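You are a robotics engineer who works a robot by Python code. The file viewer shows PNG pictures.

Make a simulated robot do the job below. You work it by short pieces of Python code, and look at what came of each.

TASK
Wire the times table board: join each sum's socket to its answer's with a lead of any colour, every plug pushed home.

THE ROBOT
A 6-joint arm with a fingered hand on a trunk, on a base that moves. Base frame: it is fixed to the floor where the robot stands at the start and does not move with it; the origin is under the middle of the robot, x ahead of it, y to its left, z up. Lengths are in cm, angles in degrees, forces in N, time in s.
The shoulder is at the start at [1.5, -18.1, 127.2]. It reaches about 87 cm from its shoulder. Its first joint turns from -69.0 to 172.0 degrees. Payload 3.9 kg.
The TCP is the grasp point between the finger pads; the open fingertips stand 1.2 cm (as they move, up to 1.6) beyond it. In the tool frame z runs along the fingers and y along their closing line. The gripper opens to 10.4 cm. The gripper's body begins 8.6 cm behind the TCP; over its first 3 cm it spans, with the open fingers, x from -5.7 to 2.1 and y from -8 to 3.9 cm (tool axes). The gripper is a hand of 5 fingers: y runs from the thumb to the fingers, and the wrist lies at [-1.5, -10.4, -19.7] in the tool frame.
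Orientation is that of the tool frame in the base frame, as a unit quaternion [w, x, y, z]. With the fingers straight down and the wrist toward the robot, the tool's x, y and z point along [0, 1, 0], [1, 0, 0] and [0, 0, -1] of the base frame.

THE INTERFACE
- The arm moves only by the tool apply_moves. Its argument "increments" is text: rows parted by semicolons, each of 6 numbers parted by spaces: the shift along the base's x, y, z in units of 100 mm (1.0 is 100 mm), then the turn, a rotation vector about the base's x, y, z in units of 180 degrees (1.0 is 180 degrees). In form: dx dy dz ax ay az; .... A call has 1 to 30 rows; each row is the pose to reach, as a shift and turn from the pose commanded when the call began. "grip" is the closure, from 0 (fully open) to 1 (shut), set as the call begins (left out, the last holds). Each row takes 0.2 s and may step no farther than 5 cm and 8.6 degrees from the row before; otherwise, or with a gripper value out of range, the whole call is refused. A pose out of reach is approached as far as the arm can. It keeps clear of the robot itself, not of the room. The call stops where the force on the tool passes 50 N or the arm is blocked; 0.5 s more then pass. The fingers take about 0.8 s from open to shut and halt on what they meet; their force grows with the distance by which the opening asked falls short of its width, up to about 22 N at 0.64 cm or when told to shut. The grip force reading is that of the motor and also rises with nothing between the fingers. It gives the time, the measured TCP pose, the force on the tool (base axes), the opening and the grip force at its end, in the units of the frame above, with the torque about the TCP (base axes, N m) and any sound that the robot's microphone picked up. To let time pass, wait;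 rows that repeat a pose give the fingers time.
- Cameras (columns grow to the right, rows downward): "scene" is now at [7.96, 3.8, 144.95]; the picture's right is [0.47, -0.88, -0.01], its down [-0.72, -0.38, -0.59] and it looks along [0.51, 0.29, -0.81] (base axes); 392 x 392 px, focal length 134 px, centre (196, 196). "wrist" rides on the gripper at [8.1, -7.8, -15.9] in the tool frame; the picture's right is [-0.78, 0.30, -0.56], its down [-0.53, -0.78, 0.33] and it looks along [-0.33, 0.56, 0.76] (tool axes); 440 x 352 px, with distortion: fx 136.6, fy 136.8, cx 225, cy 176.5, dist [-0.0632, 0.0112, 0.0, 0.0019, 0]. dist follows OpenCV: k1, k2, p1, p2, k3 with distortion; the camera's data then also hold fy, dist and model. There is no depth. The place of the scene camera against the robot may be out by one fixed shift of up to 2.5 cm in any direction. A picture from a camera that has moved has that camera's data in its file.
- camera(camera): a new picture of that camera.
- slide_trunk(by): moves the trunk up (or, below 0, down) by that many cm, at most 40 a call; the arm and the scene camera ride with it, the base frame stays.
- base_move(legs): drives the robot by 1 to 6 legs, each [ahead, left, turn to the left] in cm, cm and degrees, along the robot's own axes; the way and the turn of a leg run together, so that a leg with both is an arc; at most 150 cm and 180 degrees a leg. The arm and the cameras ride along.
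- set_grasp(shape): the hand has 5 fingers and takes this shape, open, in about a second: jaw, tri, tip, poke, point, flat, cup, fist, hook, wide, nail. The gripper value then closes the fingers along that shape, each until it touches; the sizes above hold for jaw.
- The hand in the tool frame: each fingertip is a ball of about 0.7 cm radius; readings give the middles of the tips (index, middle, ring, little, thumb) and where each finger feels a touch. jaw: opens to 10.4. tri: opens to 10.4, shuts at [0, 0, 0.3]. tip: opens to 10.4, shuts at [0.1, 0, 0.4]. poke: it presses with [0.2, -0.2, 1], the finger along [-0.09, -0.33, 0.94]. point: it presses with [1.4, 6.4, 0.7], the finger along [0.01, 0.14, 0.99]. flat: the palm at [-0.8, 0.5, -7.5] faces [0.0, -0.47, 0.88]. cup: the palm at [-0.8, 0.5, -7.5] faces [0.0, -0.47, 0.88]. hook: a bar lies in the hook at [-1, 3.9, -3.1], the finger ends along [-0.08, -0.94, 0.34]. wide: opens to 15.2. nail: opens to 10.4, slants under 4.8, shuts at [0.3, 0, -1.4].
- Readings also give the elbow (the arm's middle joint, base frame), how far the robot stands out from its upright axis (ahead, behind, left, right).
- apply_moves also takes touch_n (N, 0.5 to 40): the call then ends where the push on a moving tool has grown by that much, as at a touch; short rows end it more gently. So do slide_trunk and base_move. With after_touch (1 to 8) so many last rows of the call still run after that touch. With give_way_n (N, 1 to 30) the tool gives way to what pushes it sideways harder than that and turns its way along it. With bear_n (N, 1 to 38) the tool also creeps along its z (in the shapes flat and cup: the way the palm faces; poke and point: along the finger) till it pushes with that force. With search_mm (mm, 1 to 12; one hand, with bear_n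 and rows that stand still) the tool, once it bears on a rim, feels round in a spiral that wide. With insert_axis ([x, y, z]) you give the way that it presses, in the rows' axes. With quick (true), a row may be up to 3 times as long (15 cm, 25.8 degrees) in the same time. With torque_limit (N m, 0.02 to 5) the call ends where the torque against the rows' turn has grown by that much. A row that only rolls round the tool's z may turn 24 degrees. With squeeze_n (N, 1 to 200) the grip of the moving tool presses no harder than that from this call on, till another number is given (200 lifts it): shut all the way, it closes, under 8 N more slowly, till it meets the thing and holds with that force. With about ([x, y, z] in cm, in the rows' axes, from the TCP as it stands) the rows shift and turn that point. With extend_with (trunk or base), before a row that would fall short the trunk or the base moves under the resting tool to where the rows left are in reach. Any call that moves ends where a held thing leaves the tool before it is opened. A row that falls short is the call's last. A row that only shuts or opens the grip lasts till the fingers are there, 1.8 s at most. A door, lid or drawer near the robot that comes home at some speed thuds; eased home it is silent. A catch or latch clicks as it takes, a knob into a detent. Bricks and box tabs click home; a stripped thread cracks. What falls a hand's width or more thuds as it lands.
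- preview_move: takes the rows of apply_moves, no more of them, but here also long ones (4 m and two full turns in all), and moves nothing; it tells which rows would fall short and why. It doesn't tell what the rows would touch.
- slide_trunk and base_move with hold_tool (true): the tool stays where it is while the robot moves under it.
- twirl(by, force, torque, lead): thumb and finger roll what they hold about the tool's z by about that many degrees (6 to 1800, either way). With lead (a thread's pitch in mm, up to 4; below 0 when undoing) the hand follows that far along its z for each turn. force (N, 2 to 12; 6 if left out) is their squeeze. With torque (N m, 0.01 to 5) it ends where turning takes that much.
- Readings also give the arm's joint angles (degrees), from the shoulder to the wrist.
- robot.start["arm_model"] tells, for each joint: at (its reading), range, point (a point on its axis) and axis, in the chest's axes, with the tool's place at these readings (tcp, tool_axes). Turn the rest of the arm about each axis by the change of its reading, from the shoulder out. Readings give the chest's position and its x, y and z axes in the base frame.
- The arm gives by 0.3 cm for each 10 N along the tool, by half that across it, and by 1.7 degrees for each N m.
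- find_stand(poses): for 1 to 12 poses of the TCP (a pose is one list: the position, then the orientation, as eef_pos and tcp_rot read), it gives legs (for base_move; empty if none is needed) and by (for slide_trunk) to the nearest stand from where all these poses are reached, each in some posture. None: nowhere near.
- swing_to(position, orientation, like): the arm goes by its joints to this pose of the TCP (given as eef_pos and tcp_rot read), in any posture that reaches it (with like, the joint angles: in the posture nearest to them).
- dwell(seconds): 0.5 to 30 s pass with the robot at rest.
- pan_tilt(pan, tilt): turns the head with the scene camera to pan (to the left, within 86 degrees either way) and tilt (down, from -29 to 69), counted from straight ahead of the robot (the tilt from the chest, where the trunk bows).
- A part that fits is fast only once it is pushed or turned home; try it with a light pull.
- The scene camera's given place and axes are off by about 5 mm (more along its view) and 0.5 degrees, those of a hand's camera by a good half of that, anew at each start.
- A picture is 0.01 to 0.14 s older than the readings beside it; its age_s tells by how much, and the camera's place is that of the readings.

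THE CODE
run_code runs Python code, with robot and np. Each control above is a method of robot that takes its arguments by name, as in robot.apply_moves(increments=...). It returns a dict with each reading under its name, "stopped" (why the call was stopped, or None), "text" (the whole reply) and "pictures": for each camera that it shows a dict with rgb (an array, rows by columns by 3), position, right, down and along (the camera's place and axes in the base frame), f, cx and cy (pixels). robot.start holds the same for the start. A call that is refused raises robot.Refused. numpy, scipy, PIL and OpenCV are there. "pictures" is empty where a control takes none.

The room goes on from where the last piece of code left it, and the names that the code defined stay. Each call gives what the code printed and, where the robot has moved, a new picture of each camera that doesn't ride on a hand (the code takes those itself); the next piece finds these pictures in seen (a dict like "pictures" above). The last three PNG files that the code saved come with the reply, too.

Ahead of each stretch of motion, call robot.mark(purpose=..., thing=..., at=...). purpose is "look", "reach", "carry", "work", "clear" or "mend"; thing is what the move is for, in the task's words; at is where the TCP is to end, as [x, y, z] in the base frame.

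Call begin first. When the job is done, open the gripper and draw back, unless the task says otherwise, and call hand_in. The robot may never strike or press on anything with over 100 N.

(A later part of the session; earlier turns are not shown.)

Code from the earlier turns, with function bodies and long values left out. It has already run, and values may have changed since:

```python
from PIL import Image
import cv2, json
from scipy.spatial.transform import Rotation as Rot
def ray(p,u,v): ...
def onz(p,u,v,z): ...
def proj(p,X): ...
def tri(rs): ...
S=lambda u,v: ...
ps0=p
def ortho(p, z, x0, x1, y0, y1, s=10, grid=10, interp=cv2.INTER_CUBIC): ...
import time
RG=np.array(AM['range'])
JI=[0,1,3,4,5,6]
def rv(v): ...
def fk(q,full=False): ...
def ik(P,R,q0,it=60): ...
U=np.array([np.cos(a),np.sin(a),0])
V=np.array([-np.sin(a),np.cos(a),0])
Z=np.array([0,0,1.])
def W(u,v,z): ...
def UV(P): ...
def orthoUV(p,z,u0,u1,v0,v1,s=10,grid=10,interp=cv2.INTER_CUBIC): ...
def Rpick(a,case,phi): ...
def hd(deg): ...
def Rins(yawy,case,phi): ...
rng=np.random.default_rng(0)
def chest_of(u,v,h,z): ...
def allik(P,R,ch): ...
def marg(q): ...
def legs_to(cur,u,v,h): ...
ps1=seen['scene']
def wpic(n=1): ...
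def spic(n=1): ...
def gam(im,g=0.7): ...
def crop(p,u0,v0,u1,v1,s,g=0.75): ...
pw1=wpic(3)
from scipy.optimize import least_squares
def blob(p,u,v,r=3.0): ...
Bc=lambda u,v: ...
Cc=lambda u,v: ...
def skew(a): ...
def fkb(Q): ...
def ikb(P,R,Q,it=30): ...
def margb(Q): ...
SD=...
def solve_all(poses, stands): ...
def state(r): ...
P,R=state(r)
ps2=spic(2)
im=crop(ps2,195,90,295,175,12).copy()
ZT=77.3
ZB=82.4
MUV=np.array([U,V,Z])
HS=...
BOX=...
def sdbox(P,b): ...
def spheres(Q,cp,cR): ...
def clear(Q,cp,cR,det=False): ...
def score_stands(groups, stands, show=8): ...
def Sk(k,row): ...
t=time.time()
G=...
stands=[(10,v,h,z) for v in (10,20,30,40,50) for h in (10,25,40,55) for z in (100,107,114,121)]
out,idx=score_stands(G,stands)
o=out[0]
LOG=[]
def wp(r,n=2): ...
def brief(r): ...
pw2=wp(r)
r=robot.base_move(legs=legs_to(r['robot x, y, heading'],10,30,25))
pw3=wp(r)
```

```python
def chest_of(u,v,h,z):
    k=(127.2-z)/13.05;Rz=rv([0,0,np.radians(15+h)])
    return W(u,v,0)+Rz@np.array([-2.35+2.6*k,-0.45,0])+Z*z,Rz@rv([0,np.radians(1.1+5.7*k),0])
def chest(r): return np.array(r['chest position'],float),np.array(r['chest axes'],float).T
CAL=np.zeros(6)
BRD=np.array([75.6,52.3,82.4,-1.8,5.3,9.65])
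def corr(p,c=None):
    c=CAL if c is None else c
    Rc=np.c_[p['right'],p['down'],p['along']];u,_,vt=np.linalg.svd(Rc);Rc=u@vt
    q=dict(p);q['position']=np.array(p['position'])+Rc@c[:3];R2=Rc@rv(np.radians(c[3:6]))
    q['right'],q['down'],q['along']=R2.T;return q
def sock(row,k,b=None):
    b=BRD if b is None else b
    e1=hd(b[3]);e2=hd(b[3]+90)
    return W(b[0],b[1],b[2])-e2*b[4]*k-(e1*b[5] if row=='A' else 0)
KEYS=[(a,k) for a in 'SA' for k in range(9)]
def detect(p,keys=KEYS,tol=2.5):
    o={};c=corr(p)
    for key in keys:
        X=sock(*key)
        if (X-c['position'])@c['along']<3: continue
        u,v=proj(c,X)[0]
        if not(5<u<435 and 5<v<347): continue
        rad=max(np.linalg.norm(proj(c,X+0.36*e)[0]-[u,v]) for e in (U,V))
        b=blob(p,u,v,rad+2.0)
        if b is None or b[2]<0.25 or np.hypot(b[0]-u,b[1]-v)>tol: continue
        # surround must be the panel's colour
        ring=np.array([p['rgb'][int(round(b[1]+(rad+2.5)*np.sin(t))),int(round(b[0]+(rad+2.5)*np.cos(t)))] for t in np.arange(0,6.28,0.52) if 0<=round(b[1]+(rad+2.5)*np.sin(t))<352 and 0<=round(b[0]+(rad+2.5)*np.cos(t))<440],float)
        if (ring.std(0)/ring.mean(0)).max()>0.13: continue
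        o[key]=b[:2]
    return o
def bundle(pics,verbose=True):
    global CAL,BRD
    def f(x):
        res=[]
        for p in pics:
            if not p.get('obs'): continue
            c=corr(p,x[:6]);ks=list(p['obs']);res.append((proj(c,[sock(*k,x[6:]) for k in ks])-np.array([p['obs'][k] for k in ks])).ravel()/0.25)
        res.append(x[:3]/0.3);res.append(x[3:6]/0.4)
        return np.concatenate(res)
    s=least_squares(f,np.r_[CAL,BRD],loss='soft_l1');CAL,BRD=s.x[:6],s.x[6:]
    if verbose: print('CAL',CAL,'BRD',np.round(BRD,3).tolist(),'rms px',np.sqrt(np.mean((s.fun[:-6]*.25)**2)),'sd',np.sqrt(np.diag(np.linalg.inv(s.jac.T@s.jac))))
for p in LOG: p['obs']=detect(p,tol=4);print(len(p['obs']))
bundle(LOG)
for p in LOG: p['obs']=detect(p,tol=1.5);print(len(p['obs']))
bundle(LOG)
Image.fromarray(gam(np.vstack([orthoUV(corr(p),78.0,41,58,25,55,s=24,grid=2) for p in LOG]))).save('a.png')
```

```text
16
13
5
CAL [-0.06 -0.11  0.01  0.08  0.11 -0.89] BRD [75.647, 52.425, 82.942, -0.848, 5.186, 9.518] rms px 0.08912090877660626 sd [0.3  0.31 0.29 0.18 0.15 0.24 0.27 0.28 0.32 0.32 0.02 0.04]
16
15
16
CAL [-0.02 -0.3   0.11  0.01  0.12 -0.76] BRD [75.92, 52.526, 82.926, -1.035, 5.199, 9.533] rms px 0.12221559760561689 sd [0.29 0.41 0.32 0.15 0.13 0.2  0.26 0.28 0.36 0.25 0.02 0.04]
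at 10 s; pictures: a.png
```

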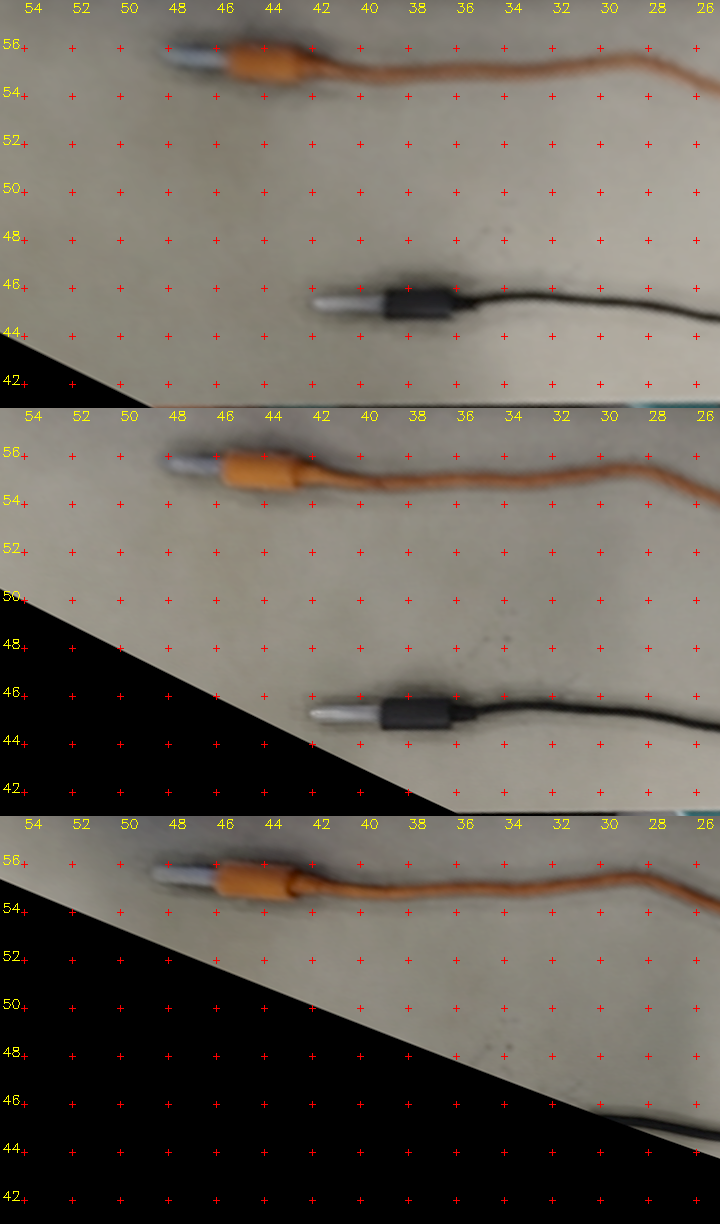

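```python
from scipy.spatial.transform import Slerp
ZT=77.8;ZB=82.9
BOX['table'][5]=ZT;BOX['board'][5]=ZB
def detj(Q):
    p,Rr,pts,axs=fkb(Q)
    J=np.concatenate([np.cross(axs,p[:,None]-pts),20*axs],2)
    return np.linalg.det(J)/1e7
def quat(R):
    q=Rot.from_matrix(R).as_quat();return [float(q[3]),float(q[0]),float(q[1]),float(q[2])]
def sols(P,R,r,extra=None):
    cp,cR=chest(r);S0=np.vstack([SD,[r['joint angles']],rng.uniform(RG[:,0],RG[:,1],(30,7))]);n=len(S0)
    Q,E=ikb(np.tile(cR.T@(P-cp),(n,1)),np.tile(cR.T@R,(n,1,1)),S0,50)
    out=[]
    for q in Q[E<0.06]:
        if not any(np.abs(q-o).max()<4 for o in out): out.append(q)
    out.sort(key=lambda q:np.abs(q-np.array(r['joint angles'])).sum())
    return out
def showsols(P,R,r):
    cp,cR=chest(r);ss=sols(P,R,r)
    for q in ss:
        ch,ca=clear(q[None],cp,cR);print('   ',np.round(q[JI]).astype(int),'marg %.0f det %.2f hand %.1f arm %.1f'%(marg(q),detj(q[None])[0],ch[0],ca[0]))
    return ss
def bez(pts,s):
    pts=[np.array(p,float)[None] for p in pts];s=s[:,None]
    while len(pts)>1: pts=[a*(1-s)+b*s for a,b in zip(pts[:-1],pts[1:])]
    return pts[0]
def sstep(s,a,b):
    x=np.clip((s-a)/(b-a),0,1);return x*x*(3-2*x)
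def track(Ps,Rs,r,q0=None):
    cp,cR=chest(r);q=np.array(r['joint angles'] if q0 is None else q0,float);Q=[];E=[]
    for P,R in zip(Ps,Rs):
        q,e=ik(cR.T@(P-cp),cR.T@R,q,25);Q.append(q);E.append(e)
    return np.array(Q),np.array(E)
def plan(r,ctrl,R1,q1=None,rot=(0.05,0.95),n=60,mode='joint',verbose=True,start=None):
    P0,R0=state(r) if start is None else start
    cp,cR=chest(r);s=np.linspace(0,1,n);Ps=bez([P0]+list(ctrl),s);w=sstep(s,*rot)
    if mode=='joint':
        q0=np.array(r['joint angles'],float)
        Rj=cR@fkb(q0+w[:,None]*(q1-q0))[1]
        e0=Rot.from_matrix(R0@Rj[0].T).as_rotvec();e1=Rot.from_matrix(R1@Rj[-1].T).as_rotvec()
        Rs=Rot.from_rotvec(e0*(1-w[:,None])+e1*w[:,None]).as_matrix()@Rj
    else:
        Rs=Slerp([0,1],Rot.from_matrix([R0,R1]))(w).as_matrix()
    return check(r,Ps,Rs,verbose)
def check(r,Ps,Rs,verbose=True):
    cp,cR=chest(r);Q,E=track(Ps,Rs,r);ch,ca=clear(Q,cp,cR);d=detj(Q)
    if verbose: print('path err %.2f marg %.0f det %.2f..%.2f hand %.1f@%d arm %.1f@%d maxstep %.0f end'%(E.max(),margb(Q).min(),d.min(),d.max(),ch.min(),ch.argmin(),ca.min(),ca.argmin(),np.abs(np.diff(Q,axis=0)).max()),np.round(Q[-1][JI]))
    return dict(P=Ps,R=Rs,Q=Q,E=E,ch=ch,ca=ca,det=d)
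def rows_of(pl,vp=4.0,vr=7.8,vq=16,base=None):
    Ps,Rs,Q=pl['P'],pl['R'],pl['Q']
    dp=np.linalg.norm(np.diff(Ps,axis=0),axis=1)/vp
    dr=np.degrees(Rot.from_matrix(Rs[1:]@Rs[:-1].transpose(0,2,1)).magnitude())/vr
    dq=np.abs(np.diff(Q,axis=0)).max(1)/vq
    c=np.r_[0,np.cumsum(np.maximum(np.maximum(dp,dr),dq)+1e-6)]
    n=int(np.ceil(c[-1]))+1
    w=np.ones(n);w[0]=w[-1]=0.5
    tt=np.cumsum(w)/w.sum()*c[-1];tt[-1]=c[-1]
    Pi=np.c_[[np.interp(tt,c,Ps[:,i]) for i in range(3)]].T;Ri=Slerp(c,Rot.from_matrix(Rs))(np.clip(tt,0,c[-1])).as_matrix()
    return Pi,Ri
def txt(Pi,Ri,P0,R0):
    return '; '.join(' '.join('%.5f'%v for v in np.r_[(P-P0)/10,Rot.from_matrix(R@R0.T).as_rotvec()/np.pi]) for P,R in zip(Pi,Ri))
Pt=W(85.5,46.5,86);Rt=Rpick(hd(90),'A',57)
print(r['joint angles'],detj(np.array([r['joint angles']])))
ss=showsols(Pt,Rt,r)
P0,R0=state(r)
for q in ss:
    pl=plan(r,[P0+W(4,8,3),Pt+W(-3,-5,8),Pt],Rt,q)
print(np.round(pl['Q'][::6][:,JI]),pl['det'][::6])
```

```text
[-5.8, 100.2, 0.0, 131.1, 57.0, -49.6, 58.3] [3.62]
    [ 56  -1  62   8 -64  36] marg 22 det -28.12 hand 4.7 arm 7.8
    [  57   12   55 -157   59 -153] marg 7 det 26.75 hand 4.7 arm 6.2
path err 33.24 marg 0 det -10.58..12.39 hand -2.0@54 arm 1.2@52 maxstep 140 end [-60. 147.  90. 164.  26.  57.]
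path err 26.37 marg 0 det 3.40..28.22 hand -4.2@24 arm 0.5@53 maxstep 10 end [-62. 147.  65. -86. -10. -59.]
[[  -5.   99.  131.   58.  -51.   57.]
 [ -14.  113.  129.   50.  -37.   71.]
 [ -23.  112.  128.    6.  -37.   88.]
 [ -44.  131.  122.  -34.  -67.  102.]
 [ -66.  147.  107.  -29. -101.   71.]
 [ -66.  147.   91.  -29. -104.   21.]
 [ -66.  147.   84.  -37.  -82.  -29.]
 [ -63.  147.   82.  -45.  -51.  -67.]
 [ -58.  147.   75.  -60.  -23.  -78.]
 [ -59.  147.   68.  -87.  -11.  -59.]] [ 3.4   5.34  5.1  10.59 20.54 26.42 27.86 20.7   9.95  5.6 ]
at 10 s; pictures: none, as the robot has not moved
```

```python
def jpath(r,q1,n=15,pr=True):
    cp,cR=chest(r);q0=np.array(r['joint angles'],float);Q=q0+np.linspace(0,1,n)[:,None]*(q1-q0)
    p=(fkb(Q)[0]@cR.T+cp)@MUV.T;ch,ca=clear(Q,cp,cR);h,hr,A,ar=spheres(Q,cp,cR)
    if pr:
        for a,b,c,e in zip(p,ch,ca,A[:,7]): print(a,'%.1f %.1f'%(b,c),'elbow',e)
    return ch.min(),ca.min()
Pt=W(84.5,45.5,88)
ss=showsols(Pt,Rt,r)
jpath(r,ss[0])
```

```text
[ 54  -1  69   8 -69  37] marg 22 det -29.90 hand 5.7 arm 7.1
    [  55   13   61 -156   64 -151] marg 8 det 29.24 hand 5.7 arm 4.0
[67.01 17.69 93.85] 11.2 14.9 elbow [ 39.   -12.58 118.83]
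[70.72 16.05 95.48] 8.1 13.4 elbow [ 38.3  -13.42 115.04]
[73.92 14.21 96.59] 5.9 12.1 elbow [ 37.93 -13.54 111.13]
[76.67 12.44 97.06] 5.0 10.9 elbow [ 37.89 -12.94 107.23]
[79.03 11.01 96.86] 3.9 9.7 elbow [ 38.17 -11.62 103.48]
[81.07 10.15 96.02] 3.5 8.4 elbow [ 38.74  -9.62 100.  ]
[82.84 10.11 94.65] 4.1 7.1 elbow [39.56 -6.98 96.9 ]
[84.38 11.05 92.93] 4.8 6.0 elbow [40.56 -3.78 94.3 ]
[85.68 13.08 91.06] 4.2 5.2 elbow [41.66 -0.09 92.28]
[86.71 16.24 89.28] 3.3 4.8 elbow [42.78  3.99 90.88]
[87.39 20.5  87.79] 3.0 4.7 elbow [43.81  8.37 90.16]
[87.63 25.75 86.81] 3.1 4.7 elbow [44.68 12.95 90.12]
[87.31 31.82 86.47] 3.2 4.4 elbow [45.28 17.6  90.73]
[86.3  38.49 86.86] 4.1 4.2 elbow [45.52 22.22 91.97]
[84.5 45.5 88. ] 5.7 7.1 elbow [45.34 26.72 93.75]
at 10 s; pictures: none, as the robot has not moved
```

```python
Pt=W(77,42,92)
ss=showsols(Pt,Rt,r)
c=jpath(r,ss[0])
if min(c)>4.5:
    robot.mark(purpose='reach',thing='purple lead, left plug',at=W(85.5,46.5,78.7).tolist())
    r=robot.swing_to(position=Pt.tolist(),orientation=quat(Rt),like=ss[0].tolist());brief(r)
    pw=wp(r)
    Image.fromarray(gam(cv2.resize(pw['rgb'],None,fx=2.5,fy=2.5,interpolation=cv2.INTER_CUBIC))).save('a.png')
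```

```text
[ 45  -1  96   7 -87  39] marg 22 det -26.57 hand 8.7 arm 5.2
    [  45   19   89 -153   80 -142] marg 11 det 28.48 hand 8.7 arm 4.4
[67.01 17.69 93.85] 11.2 14.9 elbow [ 39.   -12.58 118.83]
[69.38 16.67 94.76] 9.4 14.2 elbow [ 38.32 -13.42 114.99]
[71.47 15.68 95.32] 8.0 13.5 elbow [ 37.87 -13.57 111.04]
[73.29 14.86 95.49] 7.3 12.9 elbow [ 37.66 -13.04 107.09]
[74.88 14.35 95.3 ] 7.2 12.3 elbow [ 37.7  -11.82 103.26]
[76.24 14.28 94.76] 7.0 11.6 elbow [37.95 -9.96 99.65]
[77.41 14.76 93.96] 6.9 10.9 elbow [38.4  -7.48 96.37]
[78.37 15.89 93.  ] 7.1 9.3 elbow [38.99 -4.45 93.51]
[79.14 17.71 92.  ] 7.6 6.9 elbow [39.66 -0.94 91.15]
[79.67 20.26 91.09] 7.9 5.0 elbow [40.37  2.97 89.35]
[79.93 23.52 90.4 ] 8.0 3.8 elbow [41.03  7.19 88.14]
[79.87 27.43 90.06] 7.6 3.3 elbow [41.57 11.63 87.57]
[79.4  31.9  90.17] 7.4 3.3 elbow [41.91 16.18 87.61]
[78.47 36.81 90.8 ] 7.7 4.0 elbow [42.   20.75 88.26]
[77. 42. 92.] 8.7 5.2 elbow [41.77 25.24 89.48]
at 10 s; pictures: none, as the robot has not moved
```

```python
Pt=W(80,44,95)
ss=showsols(Pt,Rt,r)
c=jpath(r,ss[0])
if min(c)>4.5:
    robot.mark(purpose='reach',thing='purple lead, left plug',at=W(85.5,46.5,78.7).tolist())
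    r=robot.swing_to(position=Pt.tolist(),orientation=quat(Rt),like=ss[0].tolist());brief(r)
    pw=wp(r)
    Image.fromarray(gam(cv2.resize(pw['rgb'],None,fx=2.5,fy=2.5,interpolation=cv2.INTER_CUBIC))).save('a.png')
```

```text
[ 53  -2  87   6 -85  39] marg 21 det -29.63 hand 9.8 arm 7.1
    [  53   16   80 -156   80 -144] marg 8 det 31.16 hand 9.8 arm 1.5
[67.01 17.69 93.85] 11.2 14.9 elbow [ 39.   -12.58 118.83]
[69.93 16.4  95.21] 8.7 13.9 elbow [ 38.3  -13.43 115.  ]
[72.47 15.08 96.16] 6.9 13.0 elbow [ 37.91 -13.55 111.04]
[74.67 13.92 96.64] 5.8 12.2 elbow [ 37.84 -12.93 107.09]
[76.58 13.1  96.64] 5.5 11.3 elbow [ 38.07 -11.6  103.29]
[78.23 12.8  96.21] 4.9 10.4 elbow [38.59 -9.59 99.76]
[79.67 13.17 95.45] 4.6 9.5 elbow [39.33 -6.94 96.61]
[80.89 14.34 94.49] 4.9 8.4 elbow [40.26 -3.71 93.95]
[81.91 16.35 93.49] 5.2 7.4 elbow [41.28 -0.   91.86]
[82.67 19.25 92.62] 5.3 6.1 elbow [42.31  4.11 90.4 ]
[83.12 22.99 92.04] 4.9 5.3 elbow [43.26  8.52 89.61]
[83.17 27.49 91.9 ] 4.5 4.7 elbow [44.04 13.12 89.5 ]
[82.74 32.61 92.31] 4.1 4.1 elbow [44.57 17.8  90.04]
[81.71 38.18 93.34] 5.9 4.2 elbow [44.74 22.45 91.21]
[80. 44. 95.] 9.8 7.1 elbow [44.5  26.96 92.93]
at 10 s; pictures: none, as the robot has not moved
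```

```python
Pt=W(78.5,43,94.5)
ss=showsols(Pt,Rt,r)
c=jpath(r,ss[0],pr=False);print(c)
if min(c)>3.7:
    robot.mark(purpose='reach',thing='purple lead, left plug',at=W(85.5,46.5,78.7).tolist())
    r=robot.swing_to(position=Pt.tolist(),orientation=quat(Rt),like=ss[0].tolist());brief(r)
    pw=wp(r)
    Image.fromarray(gam(cv2.resize(pw['rgb'],None,fx=2.5,fy=2.5,interpolation=cv2.INTER_CUBIC))).save('a.png')
```

```text
[ 50  -1  92   7 -87  39] marg 22 det -28.11 hand 9.9 arm 7.3
    [  50   17   85 -155   81 -143] marg 9 det 30.01 hand 9.9 arm 2.7
(np.float64(5.323490325416415), np.float64(4.446110608480609))
t 15.6 stop None UV [78.38 42.94 94.51] F [-0.11 -0.8  -0.2 ] T [ 0.01 -0.01  0.04] w 10.4 gf 0.0 q [49.5, -1.6, 0.0, 92.8, 6.4, -88.2, 39.4]
at 16 s; pictures: scene, a.png
```

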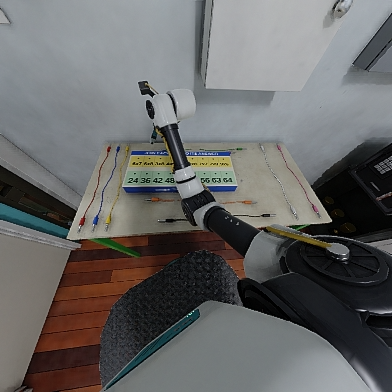

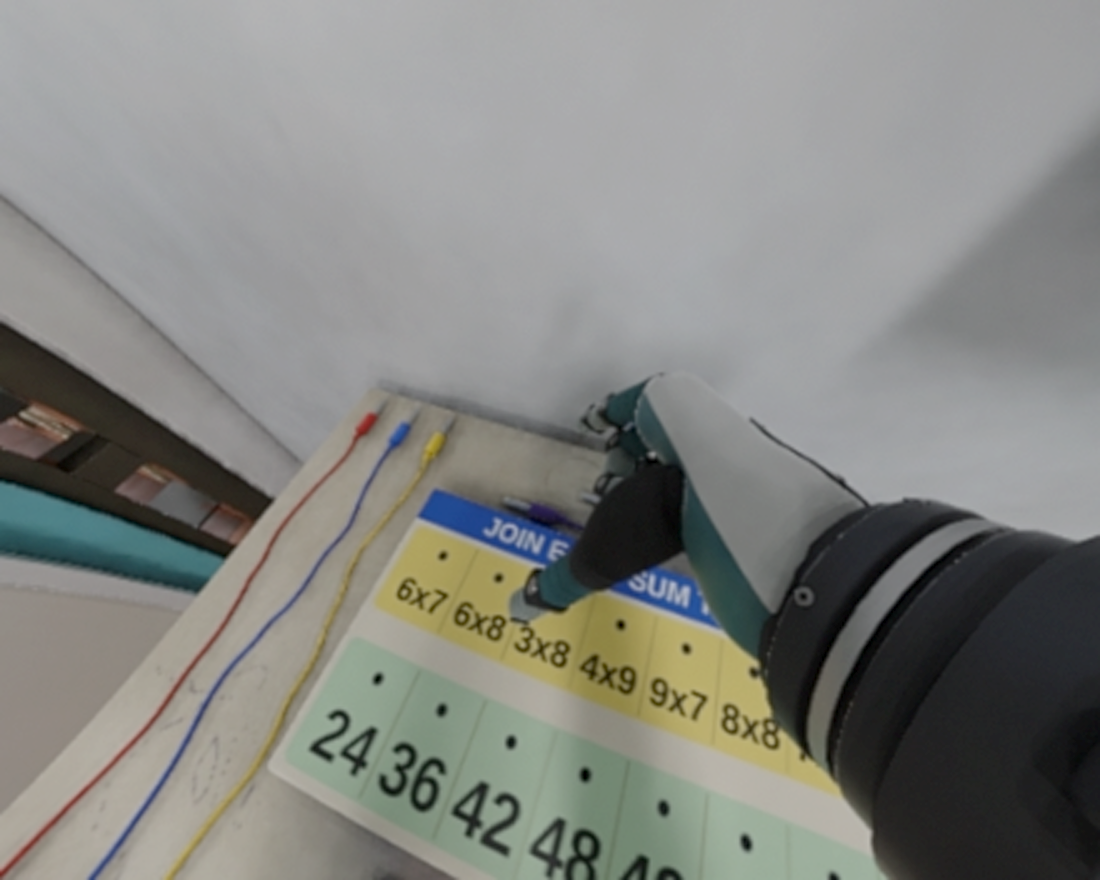

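```python
pw['obs']=detect(pw,tol=3);print(len(pw['obs']));bundle(LOG)
pw['obs']=detect(pw,tol=1.5);print(len(pw['obs']));bundle(LOG)
ims=[np.hstack([orthoUV(corr(p),78.5,82,96,40,76,s=28,grid=2) for p in (pp,)]) for pp in (LOG[0],LOG[2],LOG[3])]
Image.fromarray(gam(np.vstack(ims))).save('a.png')
Image.fromarray(gam(np.vstack([orthoUV(corr(p),BRD[2],55,84,2,60,s=16,grid=2) for p in (LOG[2],LOG[3])]))).save('b.png')
```

```text
10
CAL [-0.12  0.09  0.52 -0.04  0.06 -0.66] BRD [75.983, 52.285, 82.395, -1.223, 5.208, 9.535] rms px 0.16189658458805128 sd [0.12 0.18 0.27 0.08 0.09 0.12 0.28 0.12 0.14 0.13 0.01 0.03]
10
CAL [-0.12  0.08  0.52 -0.04  0.06 -0.66] BRD [75.983, 52.286, 82.395, -1.223, 5.208, 9.535] rms px 0.16209483734559912 sd [0.12 0.18 0.27 0.08 0.09 0.12 0.28 0.12 0.14 0.13 0.01 0.03]
at 16 s; pictures: a.png, b.png
```

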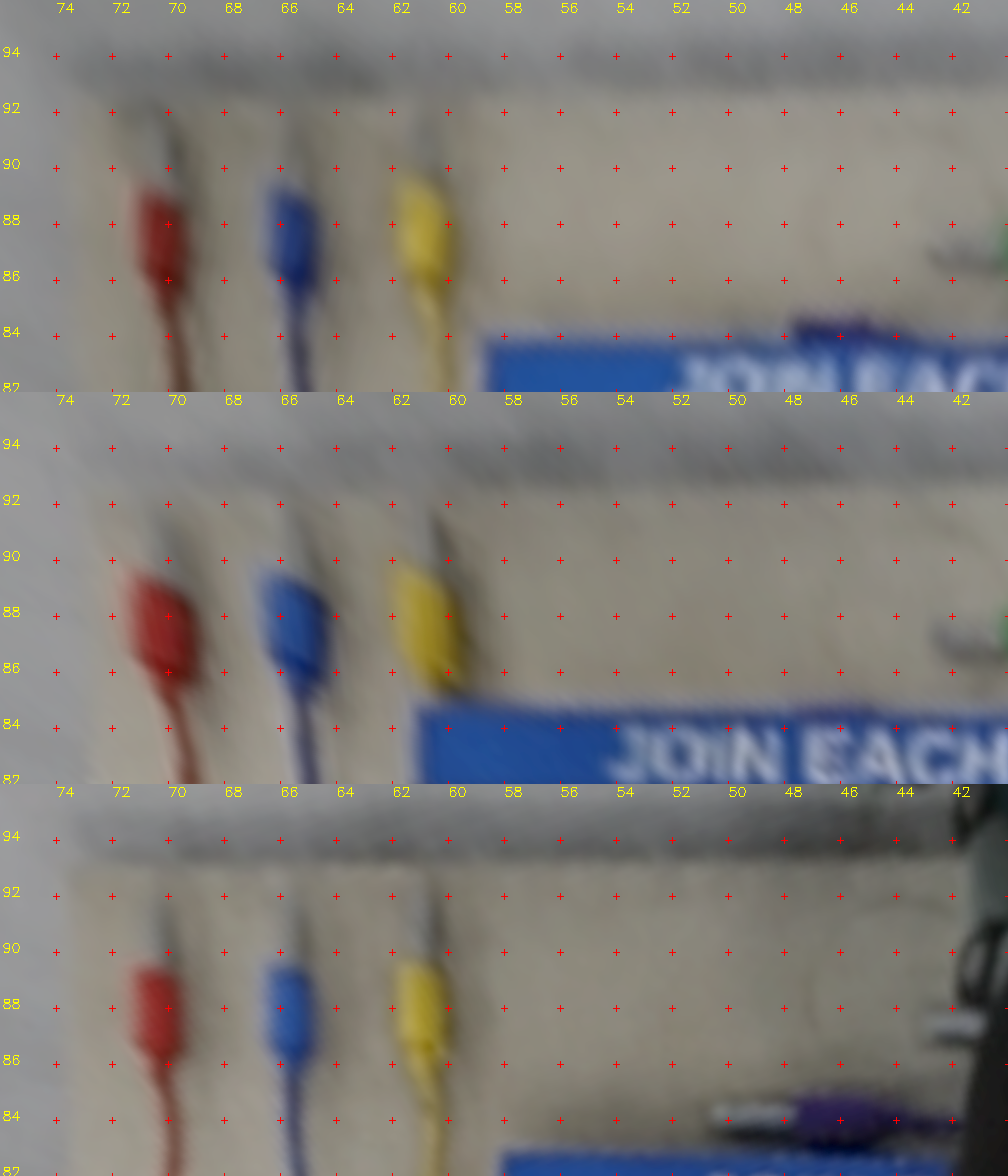

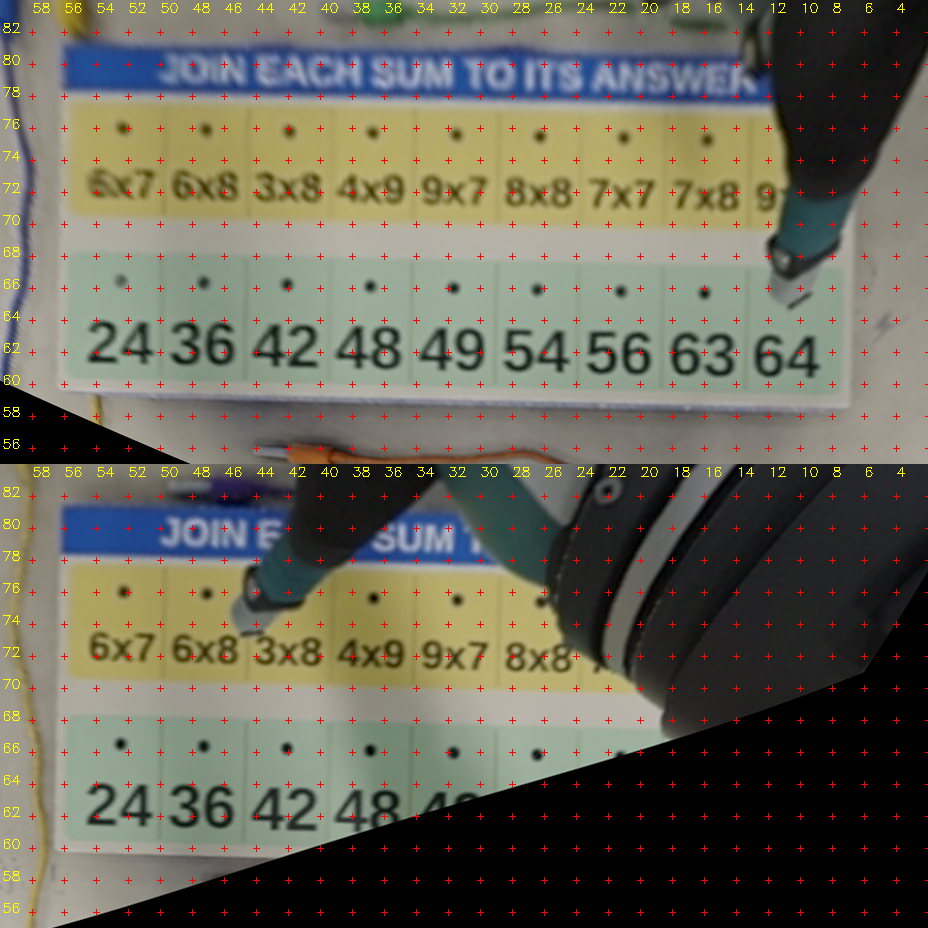

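```python
ZB=82.4;ZT=77.3
BOX['table'][5]=ZT;BOX['board']=[58.6,81.3,6.7,56.3,70,ZB];BOX['wall'][0]=95
ims=[np.hstack([orthoUV(corr(pp),77.9,82,93,32,52,s=30,grid=1) for pp in pr]) for pr in (LOG[0:2],LOG[2:4])]
Image.fromarray(gam(np.vstack(ims),0.65)).save('a.png')
Pt=W(87.7,39,81.5);Rt=Rpick(hd(90),'A',57)
ss=showsols(Pt,Rt,r)
P0,R0=state(r)
pl=plan(r,[P0+W(5,-2,-2),Pt+W(0,0,6),Pt],Rt,mode='slerp')
```

```text
[ 52   8  60  19 -60  30] marg 31 det -25.71 hand 3.0 arm 5.8
    [  54   20   48 -144   53 -163] marg 9 det 22.96 hand 3.0 arm 5.5
path err 0.00 marg 22 det -29.88..-25.68 hand 3.0@59 arm 2.5@29 maxstep 1 end [ 52.   8.  60.  19. -60.  30.]
at 16 s; pictures: a.png
```

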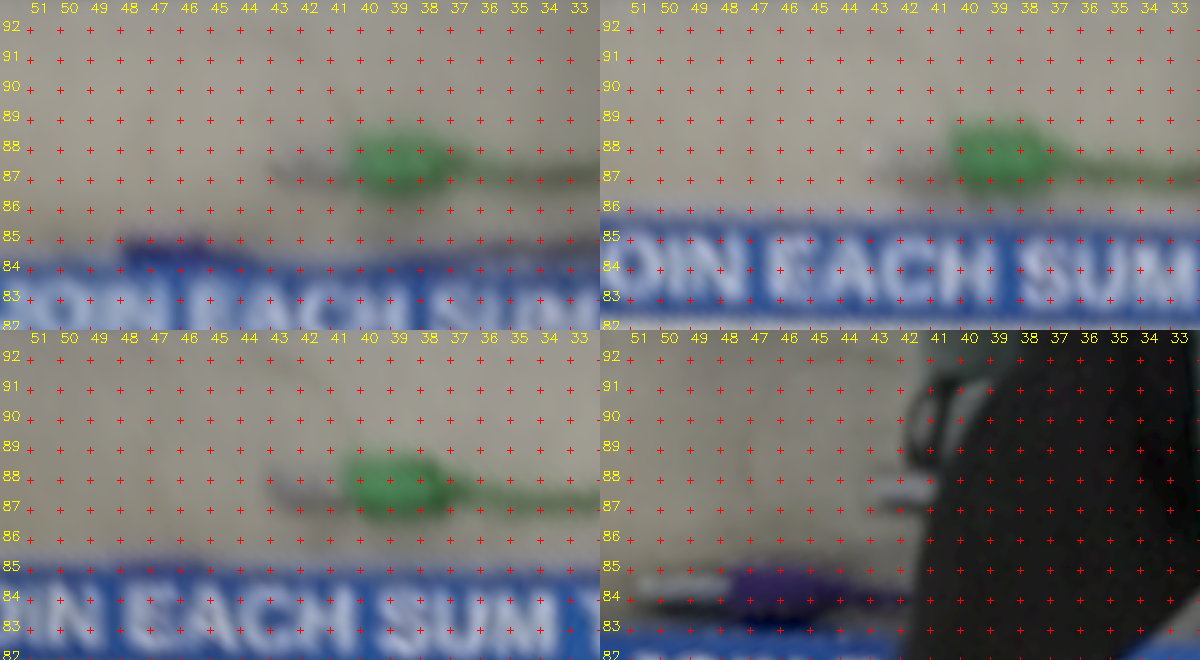

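```python
CMD=None
def go(pl,vp=4.0,vr=7.8,vq=16,**kw):
    global r,CMD
    Pi,Ri=rows_of(pl,vp,vr,vq);P0,R0=CMD if CMD is not None else state(r)
    for i in range(0,len(Pi),30):
        r=robot.apply_moves(increments=txt(Pi[i:i+30],Ri[i:i+30],P0,R0),**kw)
        P0,R0=Pi[min(i+29,len(Pi)-1)],Ri[min(i+29,len(Pi)-1)]
        if r['stopped']: CMD=None;break
        CMD=(P0,R0)
    brief(r);P,R=state(r);print('rows',len(Pi),'err',UV(P-Pi[-1]),np.degrees(Rot.from_matrix(R@Ri[-1].T).as_rotvec()))
    return r
def view(p,name='a.png',box=(150,130,310,270),s=7,g=0.65,marks=()):
    im=crop(p,*box,s,g).copy()
    for X in marks:
        u,v=proj(corr(p),X)[0];cv2.drawMarker(im,(int((u-box[0]+.5)*s),int((v-box[1]+.5)*s)),(255,0,0),cv2.MARKER_CROSS,9,1)
    if name: Image.fromarray(im).save(name)
    return im
def tipsW(r):
    P,R=state(r);return P+np.array(r['fingertips'])@R.T
Pt=W(87.65,38.5,81.5)
pl=plan(r,[P0+W(3,-1,-6),Pt+W(0,0,5),Pt],Rt,mode='slerp')
if pl['ca'].min()>3.4:
    go(pl,vp=3,grip=0.75);print(r['fingertips'])
    pw=wp(r);view(pw,marks=[W(87.65,v,77.9) for v in (42.9,40.1,37.3)]+list(tipsW(r)[[0,4]]))
    ps=spic(2);Image.fromarray(crop(ps,130,90,230,190,10)).save('b.png')
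```

```text
path err 0.00 marg 22 det -29.63..-25.84 hand 3.1@59 arm 4.3@31 maxstep 1 end [ 52.   9.  61.  19. -60.  30.]
t 17.4 stop None UV [87.83 38.54 81.44] F [-1.34 -0.37 -0.2 ] T [ 0.01 -0.01 -0.02] w 2.53 gf 0.1 q [52.1, 8.1, 0.0, 61.2, 18.7, -60.3, 30.5]
   > joints allow a turn about the tool's z of: [60.0, -50.0]
rows 7 err [ 0.18  0.04 -0.06] [-0.   -0.06  0.07]
[[0.06, 1.98, 0.39], [-0.92, -0.42, -4.73], [-2.5, -0.69, -5.5], [-3.63, -0.86, -6.22], [-0.04, -1.98, 0.34]]
at 17 s; pictures: scene, a.png, b.png
```

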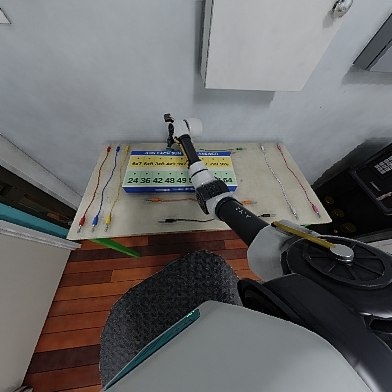

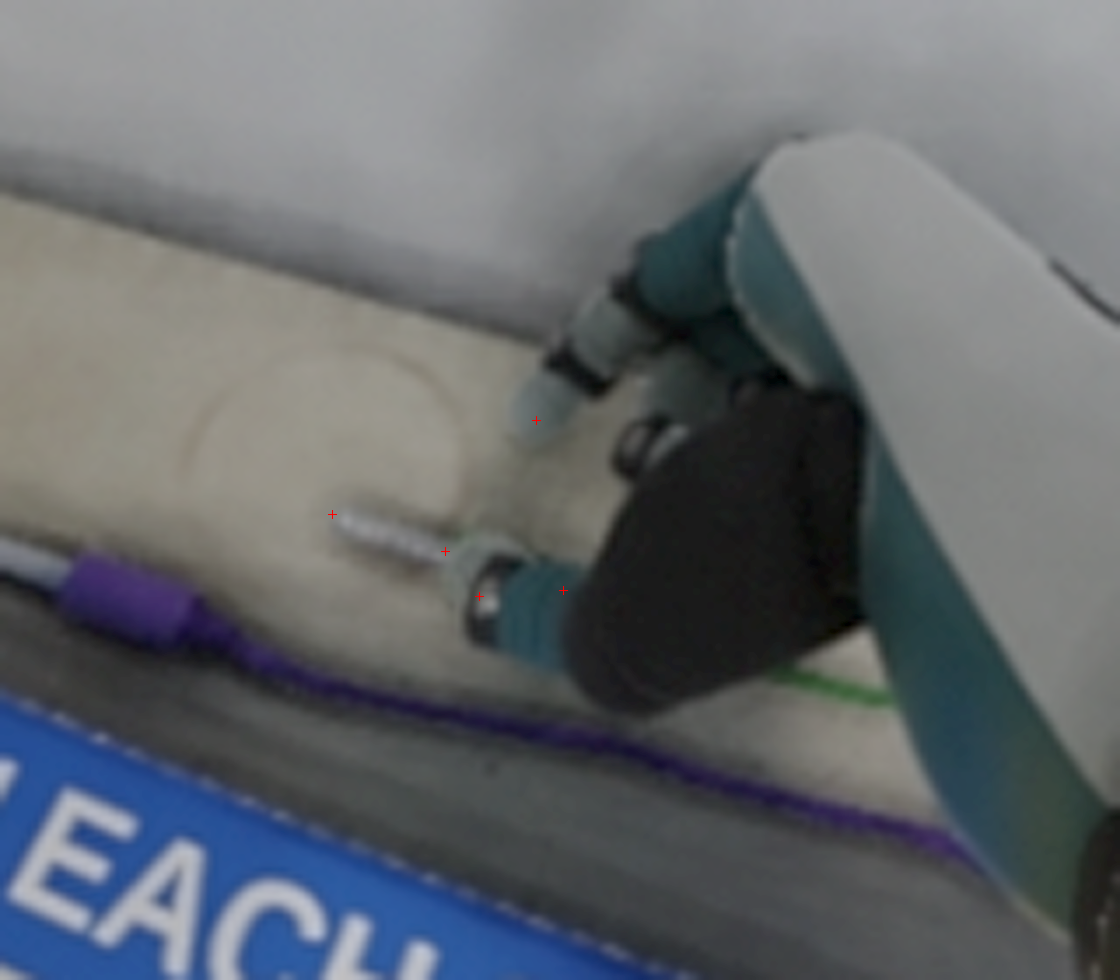

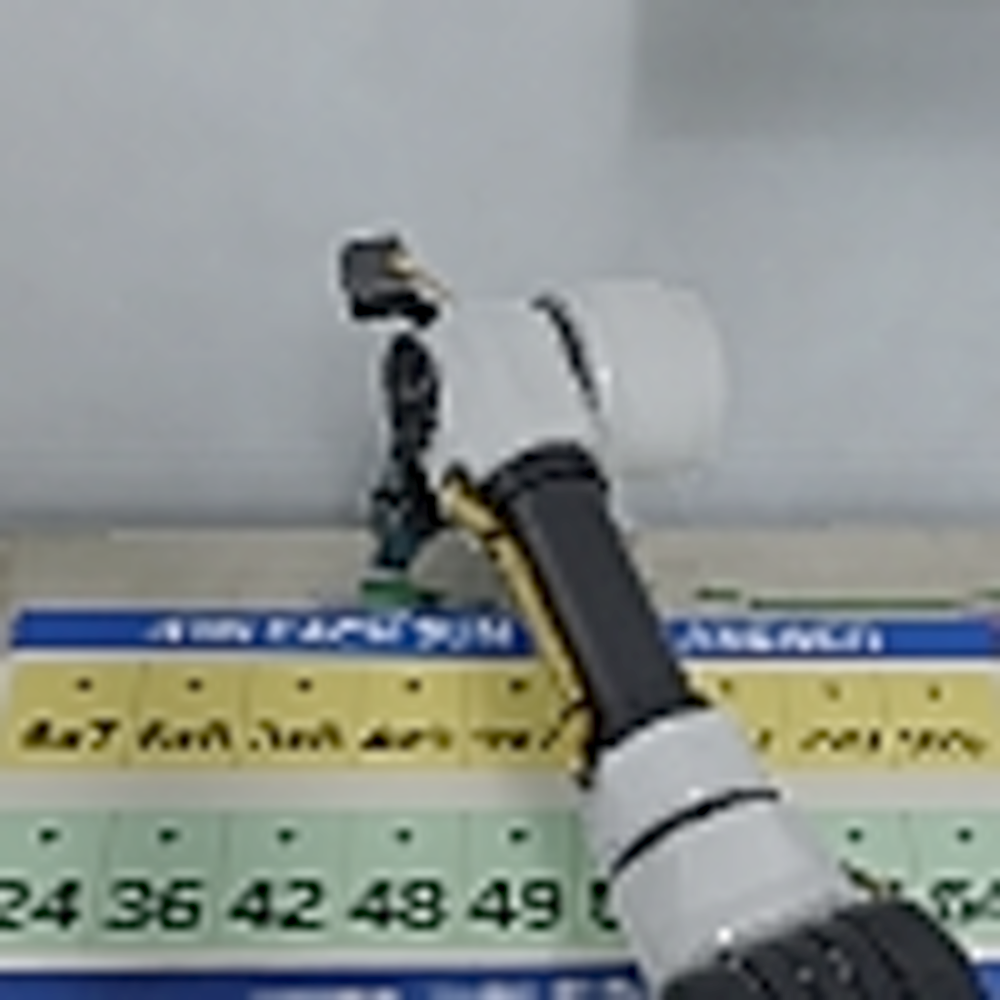

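```python
def mv(Ps,Rs=None,**kw):
    global r,CMD
    P0,R0=CMD if CMD is not None else state(r)
    if Rs is None: Rs=[R0]*len(Ps)
    r=robot.apply_moves(increments=txt(Ps,Rs,P0,R0),**kw)
    CMD=None if (r['stopped'] or 'bear_n' in kw or 'give_way_n' in kw) else (np.array(Ps[-1],float),Rs[-1])
    brief(r);return r
zs=[81.0,80.5,80.0,79.5]+list(np.arange(79.3,77.5,-0.15))
mv([W(87.55,38.3,z) for z in zs],touch_n=2.5)
print(r['text']);print([UV(t) for t in tipsW(r)])
pw=wp(r);view(pw,marks=[W(87.65,v,77.9) for v in (42.9,40.1,37.3)]+list(tipsW(r)[[0,4]]))
```

```text
t 19.5 stop stopped in row 8: the force on the tool changed by as much as was asked; the commanded pose now lies on the row's line, as far along as the tool got UV [87.77 38.39 79.26] F [-0.68  0.18  1.1 ] T [-0.    0.02 -0.01] w 2.49 gf 0.0 q [51.4, 8.1, 0.0, 58.5, 19.3, -57.1, 29.4]
   > touch: [[-0.5, 2.13, 1.2], -, -, -, [-0.51, -2.22, 1.14]]
   > joints allow a turn about the tool's z of: [60.0, -40.0]
   > stopped in row 8: the force on the tool changed by as much as was asked; the commanded pose now lies on the row's line, as far along as the tool got
clock: 19.5
eef_pos: [74.84, 59.8, 79.26]
tcp_rot: [-0.225, 0.584, 0.761, 0.172]
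contact_force: [-0.7, 0.0, 1.1]
torque: [-0.01, 0.02, -0.01]
grip_width: 2.49
gripper_force: 0.0
shape: tip
fingertips: [[0.06, 1.98, 0.39], [-0.92, -0.42, -4.73], [-2.5, -0.69, -5.5], [-3.65, -0.69, -6.16], [0.02, -2.1, 0.33]]
touch: [[-0.5, 2.13, 1.2], -, -, -, [-0.51, -2.22, 1.14]]
joint angles: [51.4, 8.1, 0.0, 58.5, 19.3, -57.1, 29.4]
elbow: [39.24, 32.71, 92.37]
joints allow a turn about the tool's z of: [60.0, -40.0]
trunk travel left (down, up): [-24.7, 21.0]
robot x, y, heading: [2.05, 31.32, 39.9]
stands out: [77.8, 30.6, 28.8, 36.0]
chest position: [2.57, 31.62, 114.16]
chest axes: [[0.7612, 0.6374, -0.1193], [-0.6418, 0.7669, 0.0024], [0.093, 0.0748, 0.9929]]
head pan, tilt: [-30.0, 53.1]
stopped in row 8: the force on the tool changed by as much as was asked; the commanded pose now lies on the row's line, as far along as the tool got
[array([89.75, 38.65, 78.96]), array([87.35, 35.05, 82.73]), array([87.08, 33.31, 82.52]), array([87.08, 31.98, 82.45]), array([85.67, 38.59, 79.  ])]
at 20 s; pictures: scene, a.png
```

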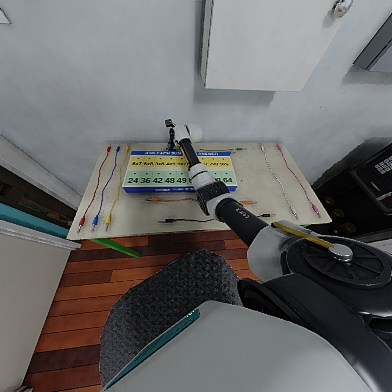

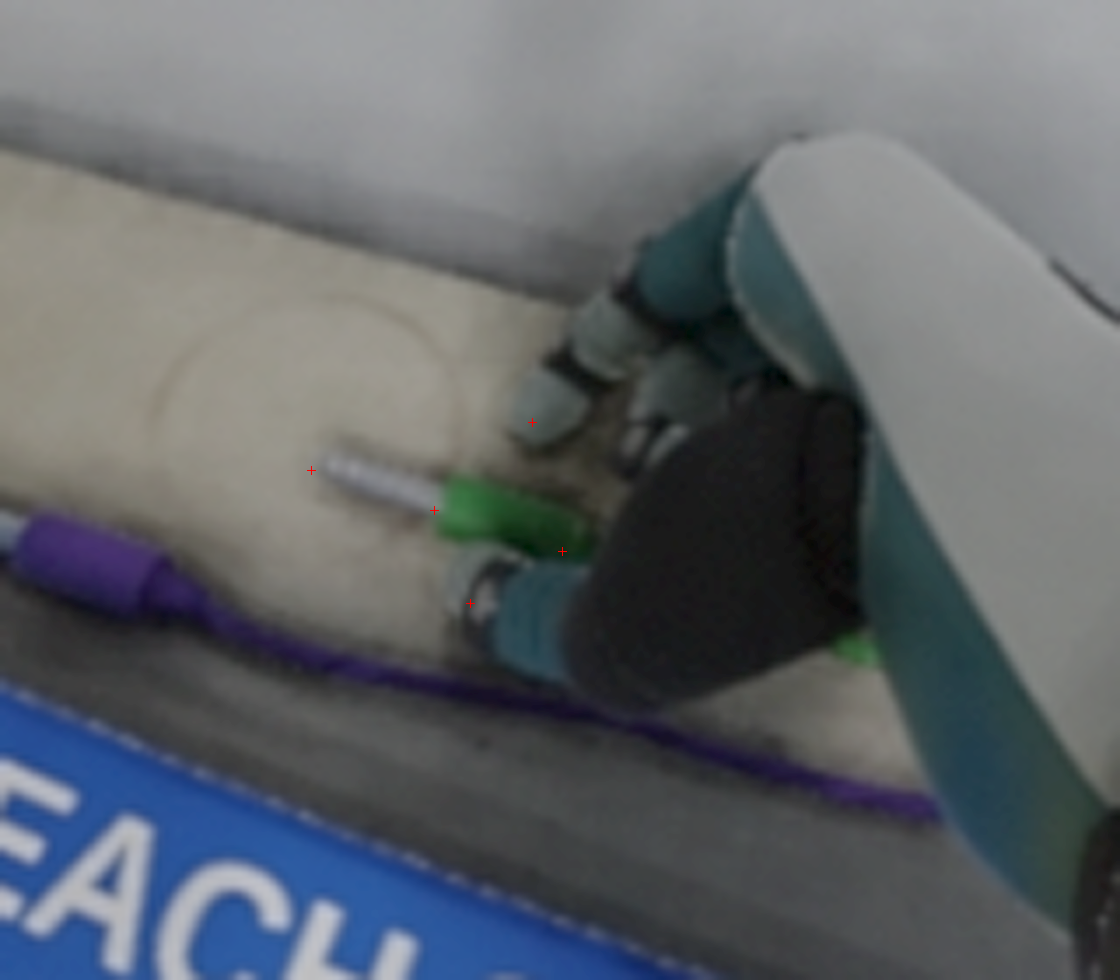

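```python
ZT=78.0;BOX['table'][5]=ZT
P,R=state(r)
mv([P],grip=1.0)
print(r['fingertips'])
pw=wp(r);view(pw,marks=list(tipsW(r)[[0,4]]))
```

```text
t 21.1 stop None UV [87.66 38.14 79.25] F [ 0.24 -0.27  1.3 ] T [0.02 0.01 0.01] w 0.81 gf 10.0 q [51.3, 8.1, 0.0, 58.6, 19.3, -57.1, 29.4]
   > mean force: [-0.48, -0.04, 0.99]
   > touch: [[-0.05, 0.62, 0.42], -, -, -, [-0.08, -0.65, 0.42]]
   > joints allow a turn about the tool's z of: [60.0, -40.0]
[[0.08, 0.95, 0.34], [-0.91, -0.23, -5.33], [-2.51, -0.72, -5.98], [-3.48, -0.81, -6.61], [-0.09, -1.15, 0.34]]
at 21 s; pictures: scene, a.png
```

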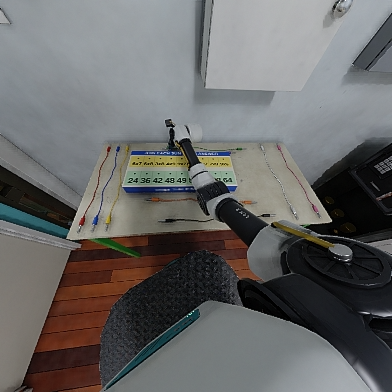

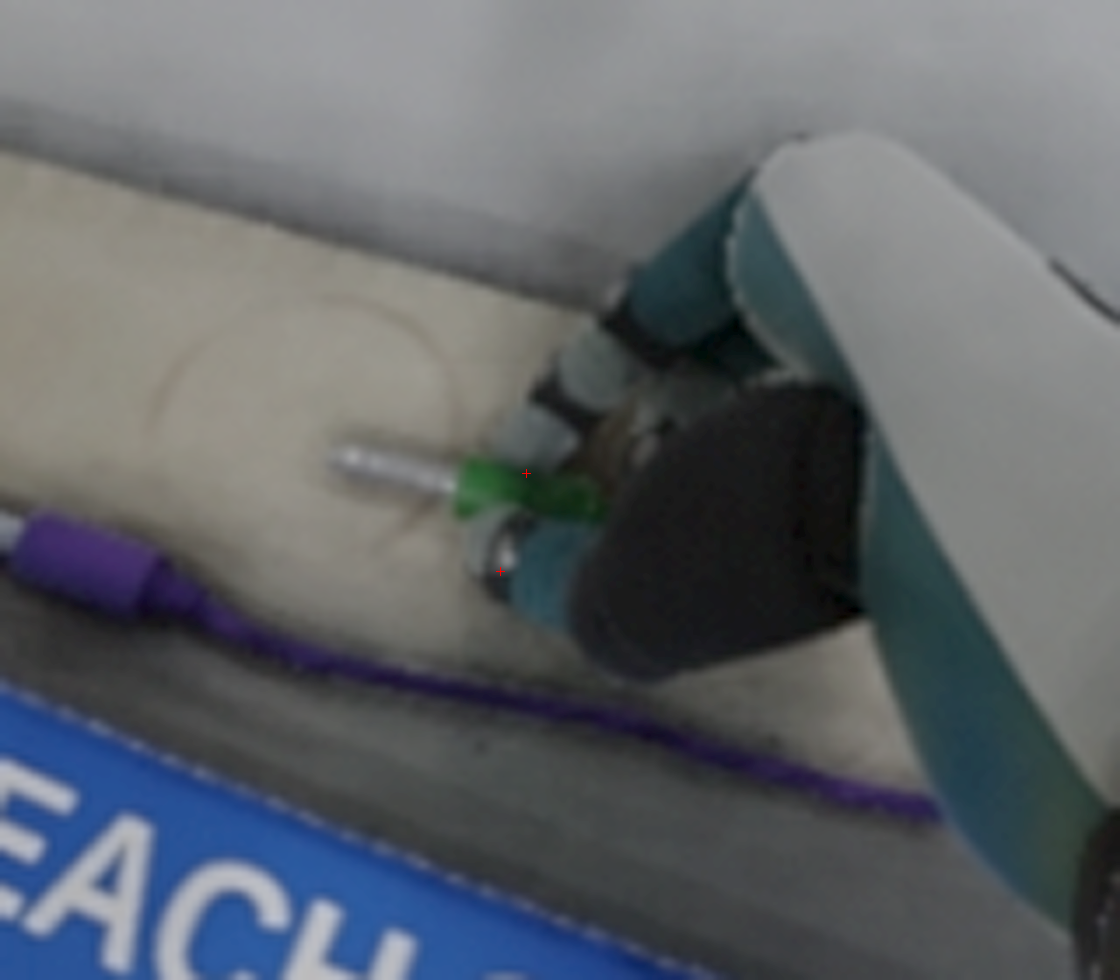

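```python
def a_tool(case,phi):
    s,c=np.sin(np.radians(phi)),np.cos(np.radians(phi));return np.array([s if case=='A' else -s,0,c])
S5=sock('S',5);print(UV(S5))
P0,R0=state(r)
for y in (60,75,90,105):
    Rt=Rins(y,'A',57);Pt=S5+Z*6.8;print(y)
    ss=showsols(Pt,Rt,r)
    q=[q for q in ss if detj(q[None])[0]<0]
    if q: pl=plan(r,[P0+Z*10,Pt+W(3,3,7),Pt],Rt,q[0],rot=(0.15,0.95))
```

```text
[75.43 26.25 82.4 ]
60
    [ 22   0 115 -13 -68 -58] marg 23 det -15.84 hand 6.5 arm 1.9
path err 0.02 marg 22 det -28.65..-15.84 hand 0.9@0 arm 1.4@46 maxstep 3 end [ 22.   0. 115. -13. -68. -58.]
75
    [ 19  13 120  11 -67 -63] marg 24 det -13.57 hand 6.5 arm 2.0
    [-46 137 112 -28 -45  91] marg 10 det 10.46 hand 6.5 arm 11.3
    [  19   42  111 -148   55  127] marg 16 det 12.76 hand 6.5 arm 6.2
path err 0.01 marg 24 det -28.53..-13.57 hand 0.9@0 arm 0.8@49 maxstep 3 end [ 19.  13. 120.  11. -67. -63.]
90
    [ 15  29 121  35 -61 -68] marg 23 det -11.64 hand 6.3 arm 3.0
    [  17   48  103 -121   45  102] marg 41 det 10.91 hand 6.3 arm 8.3
    [-43 132 103 -61 -32 111] marg 15 det 7.63 hand 6.3 arm 11.7
path err 0.02 marg 23 det -28.41..-11.66 hand 0.9@0 arm 1.5@47 maxstep 3 end [ 15.  29. 121.  35. -61. -68.]
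105
    [ 15  43 117  62 -54 -81] marg 27 det -10.52 hand 6.1 arm 6.4
    [ 18  48  94 -95  48  72] marg 50 det 13.77 hand 6.1 arm 8.3
    [-40 137 117 116  36 -76] marg 10 det -8.20 hand 6.1 arm 12.4
path err 0.02 marg 27 det -28.31..-10.52 hand 0.9@0 arm 3.1@40 maxstep 4 end [ 15.  43. 117.  62. -54. -81.]
at 21 s; pictures: none, as the robot has not moved
```

```python
def carry_search(r,Pt,Rt,cands,sign=-1,minhand=None):
    q=[q for q in sols(Pt,Rt,r) if detj(q[None])[0]*sign>0][0];best=None
    for ctrl,rot in cands:
        pl=plan(r,ctrl+[Pt],Rt,q,rot=rot,verbose=False,start=CMD)
        sc=min(pl['ca'].min(),margb(pl['Q']).min()/3) if pl['E'].max()<0.1 else -9
        print('%.1f hand %.1f'%(sc,pl['ch'][8:].min()),end=' | ')
        if best is None or sc>best[0]+0.2: best=(sc,pl)
    print();return best
Rt=Rins(105,'A',57);Pt=S5+Z*6.8
sc,pl=carry_search(r,Pt,Rt,[([P0+Z*10,Pt+W(3,3,7)],(0.15,0.95)),([P0+Z*10,Pt+W(5,3,5)],(0.15,0.8)),([P0+Z*11,Pt+W(4,0,8)],(0.12,0.75)),([P0+Z*10,Pt+W(6,0,5)],(0.12,0.7))])
if sc>3.3:
    robot.mark(purpose='carry',thing='green lead, first plug to socket 8x8',at=(S5+Z*2).tolist())
    go(pl,vp=3);print(r['fingertips'])
    pw=wp(r);view(pw,marks=[S5])
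    ps=spic(2);Image.fromarray(crop(ps,140,100,280,200,8)).save('b.png')
    Image.fromarray(gam(cv2.resize(pw['rgb'],None,fx=2.5,fy=2.5,interpolation=cv2.INTER_CUBIC))).save('c.png')
```

```text
3.1 hand 3.4 | 3.4 hand 3.3 | 3.3 hand 3.4 | 3.9 hand 3.3 | 
t 25.9 stop None UV [75.33 26.18 89.27] F [ 0.68  0.23 -1.  ] T [-0.02  0.01  0.01] w 0.92 gf 9.8 q [15.7, 42.3, 0.0, 117.5, 61.5, -55.5, -80.6]
   > touch: [[0.03, 0.49, 0.58], -, -, -, [0.0, -0.79, 0.46]]
   > joints allow a turn about the tool's z of: [80.0, -70.0]
rows 22 err [-0.09 -0.07  0.07] [-0.03  0.41 -0.03]
[[0.08, 0.89, 0.32], [-0.94, -0.15, -5.93], [-2.53, -0.41, -6.62], [-3.76, -0.62, -7.18], [0.13, -1.26, 0.27]]
at 26 s; pictures: scene, a.png, b.png, c.png
```

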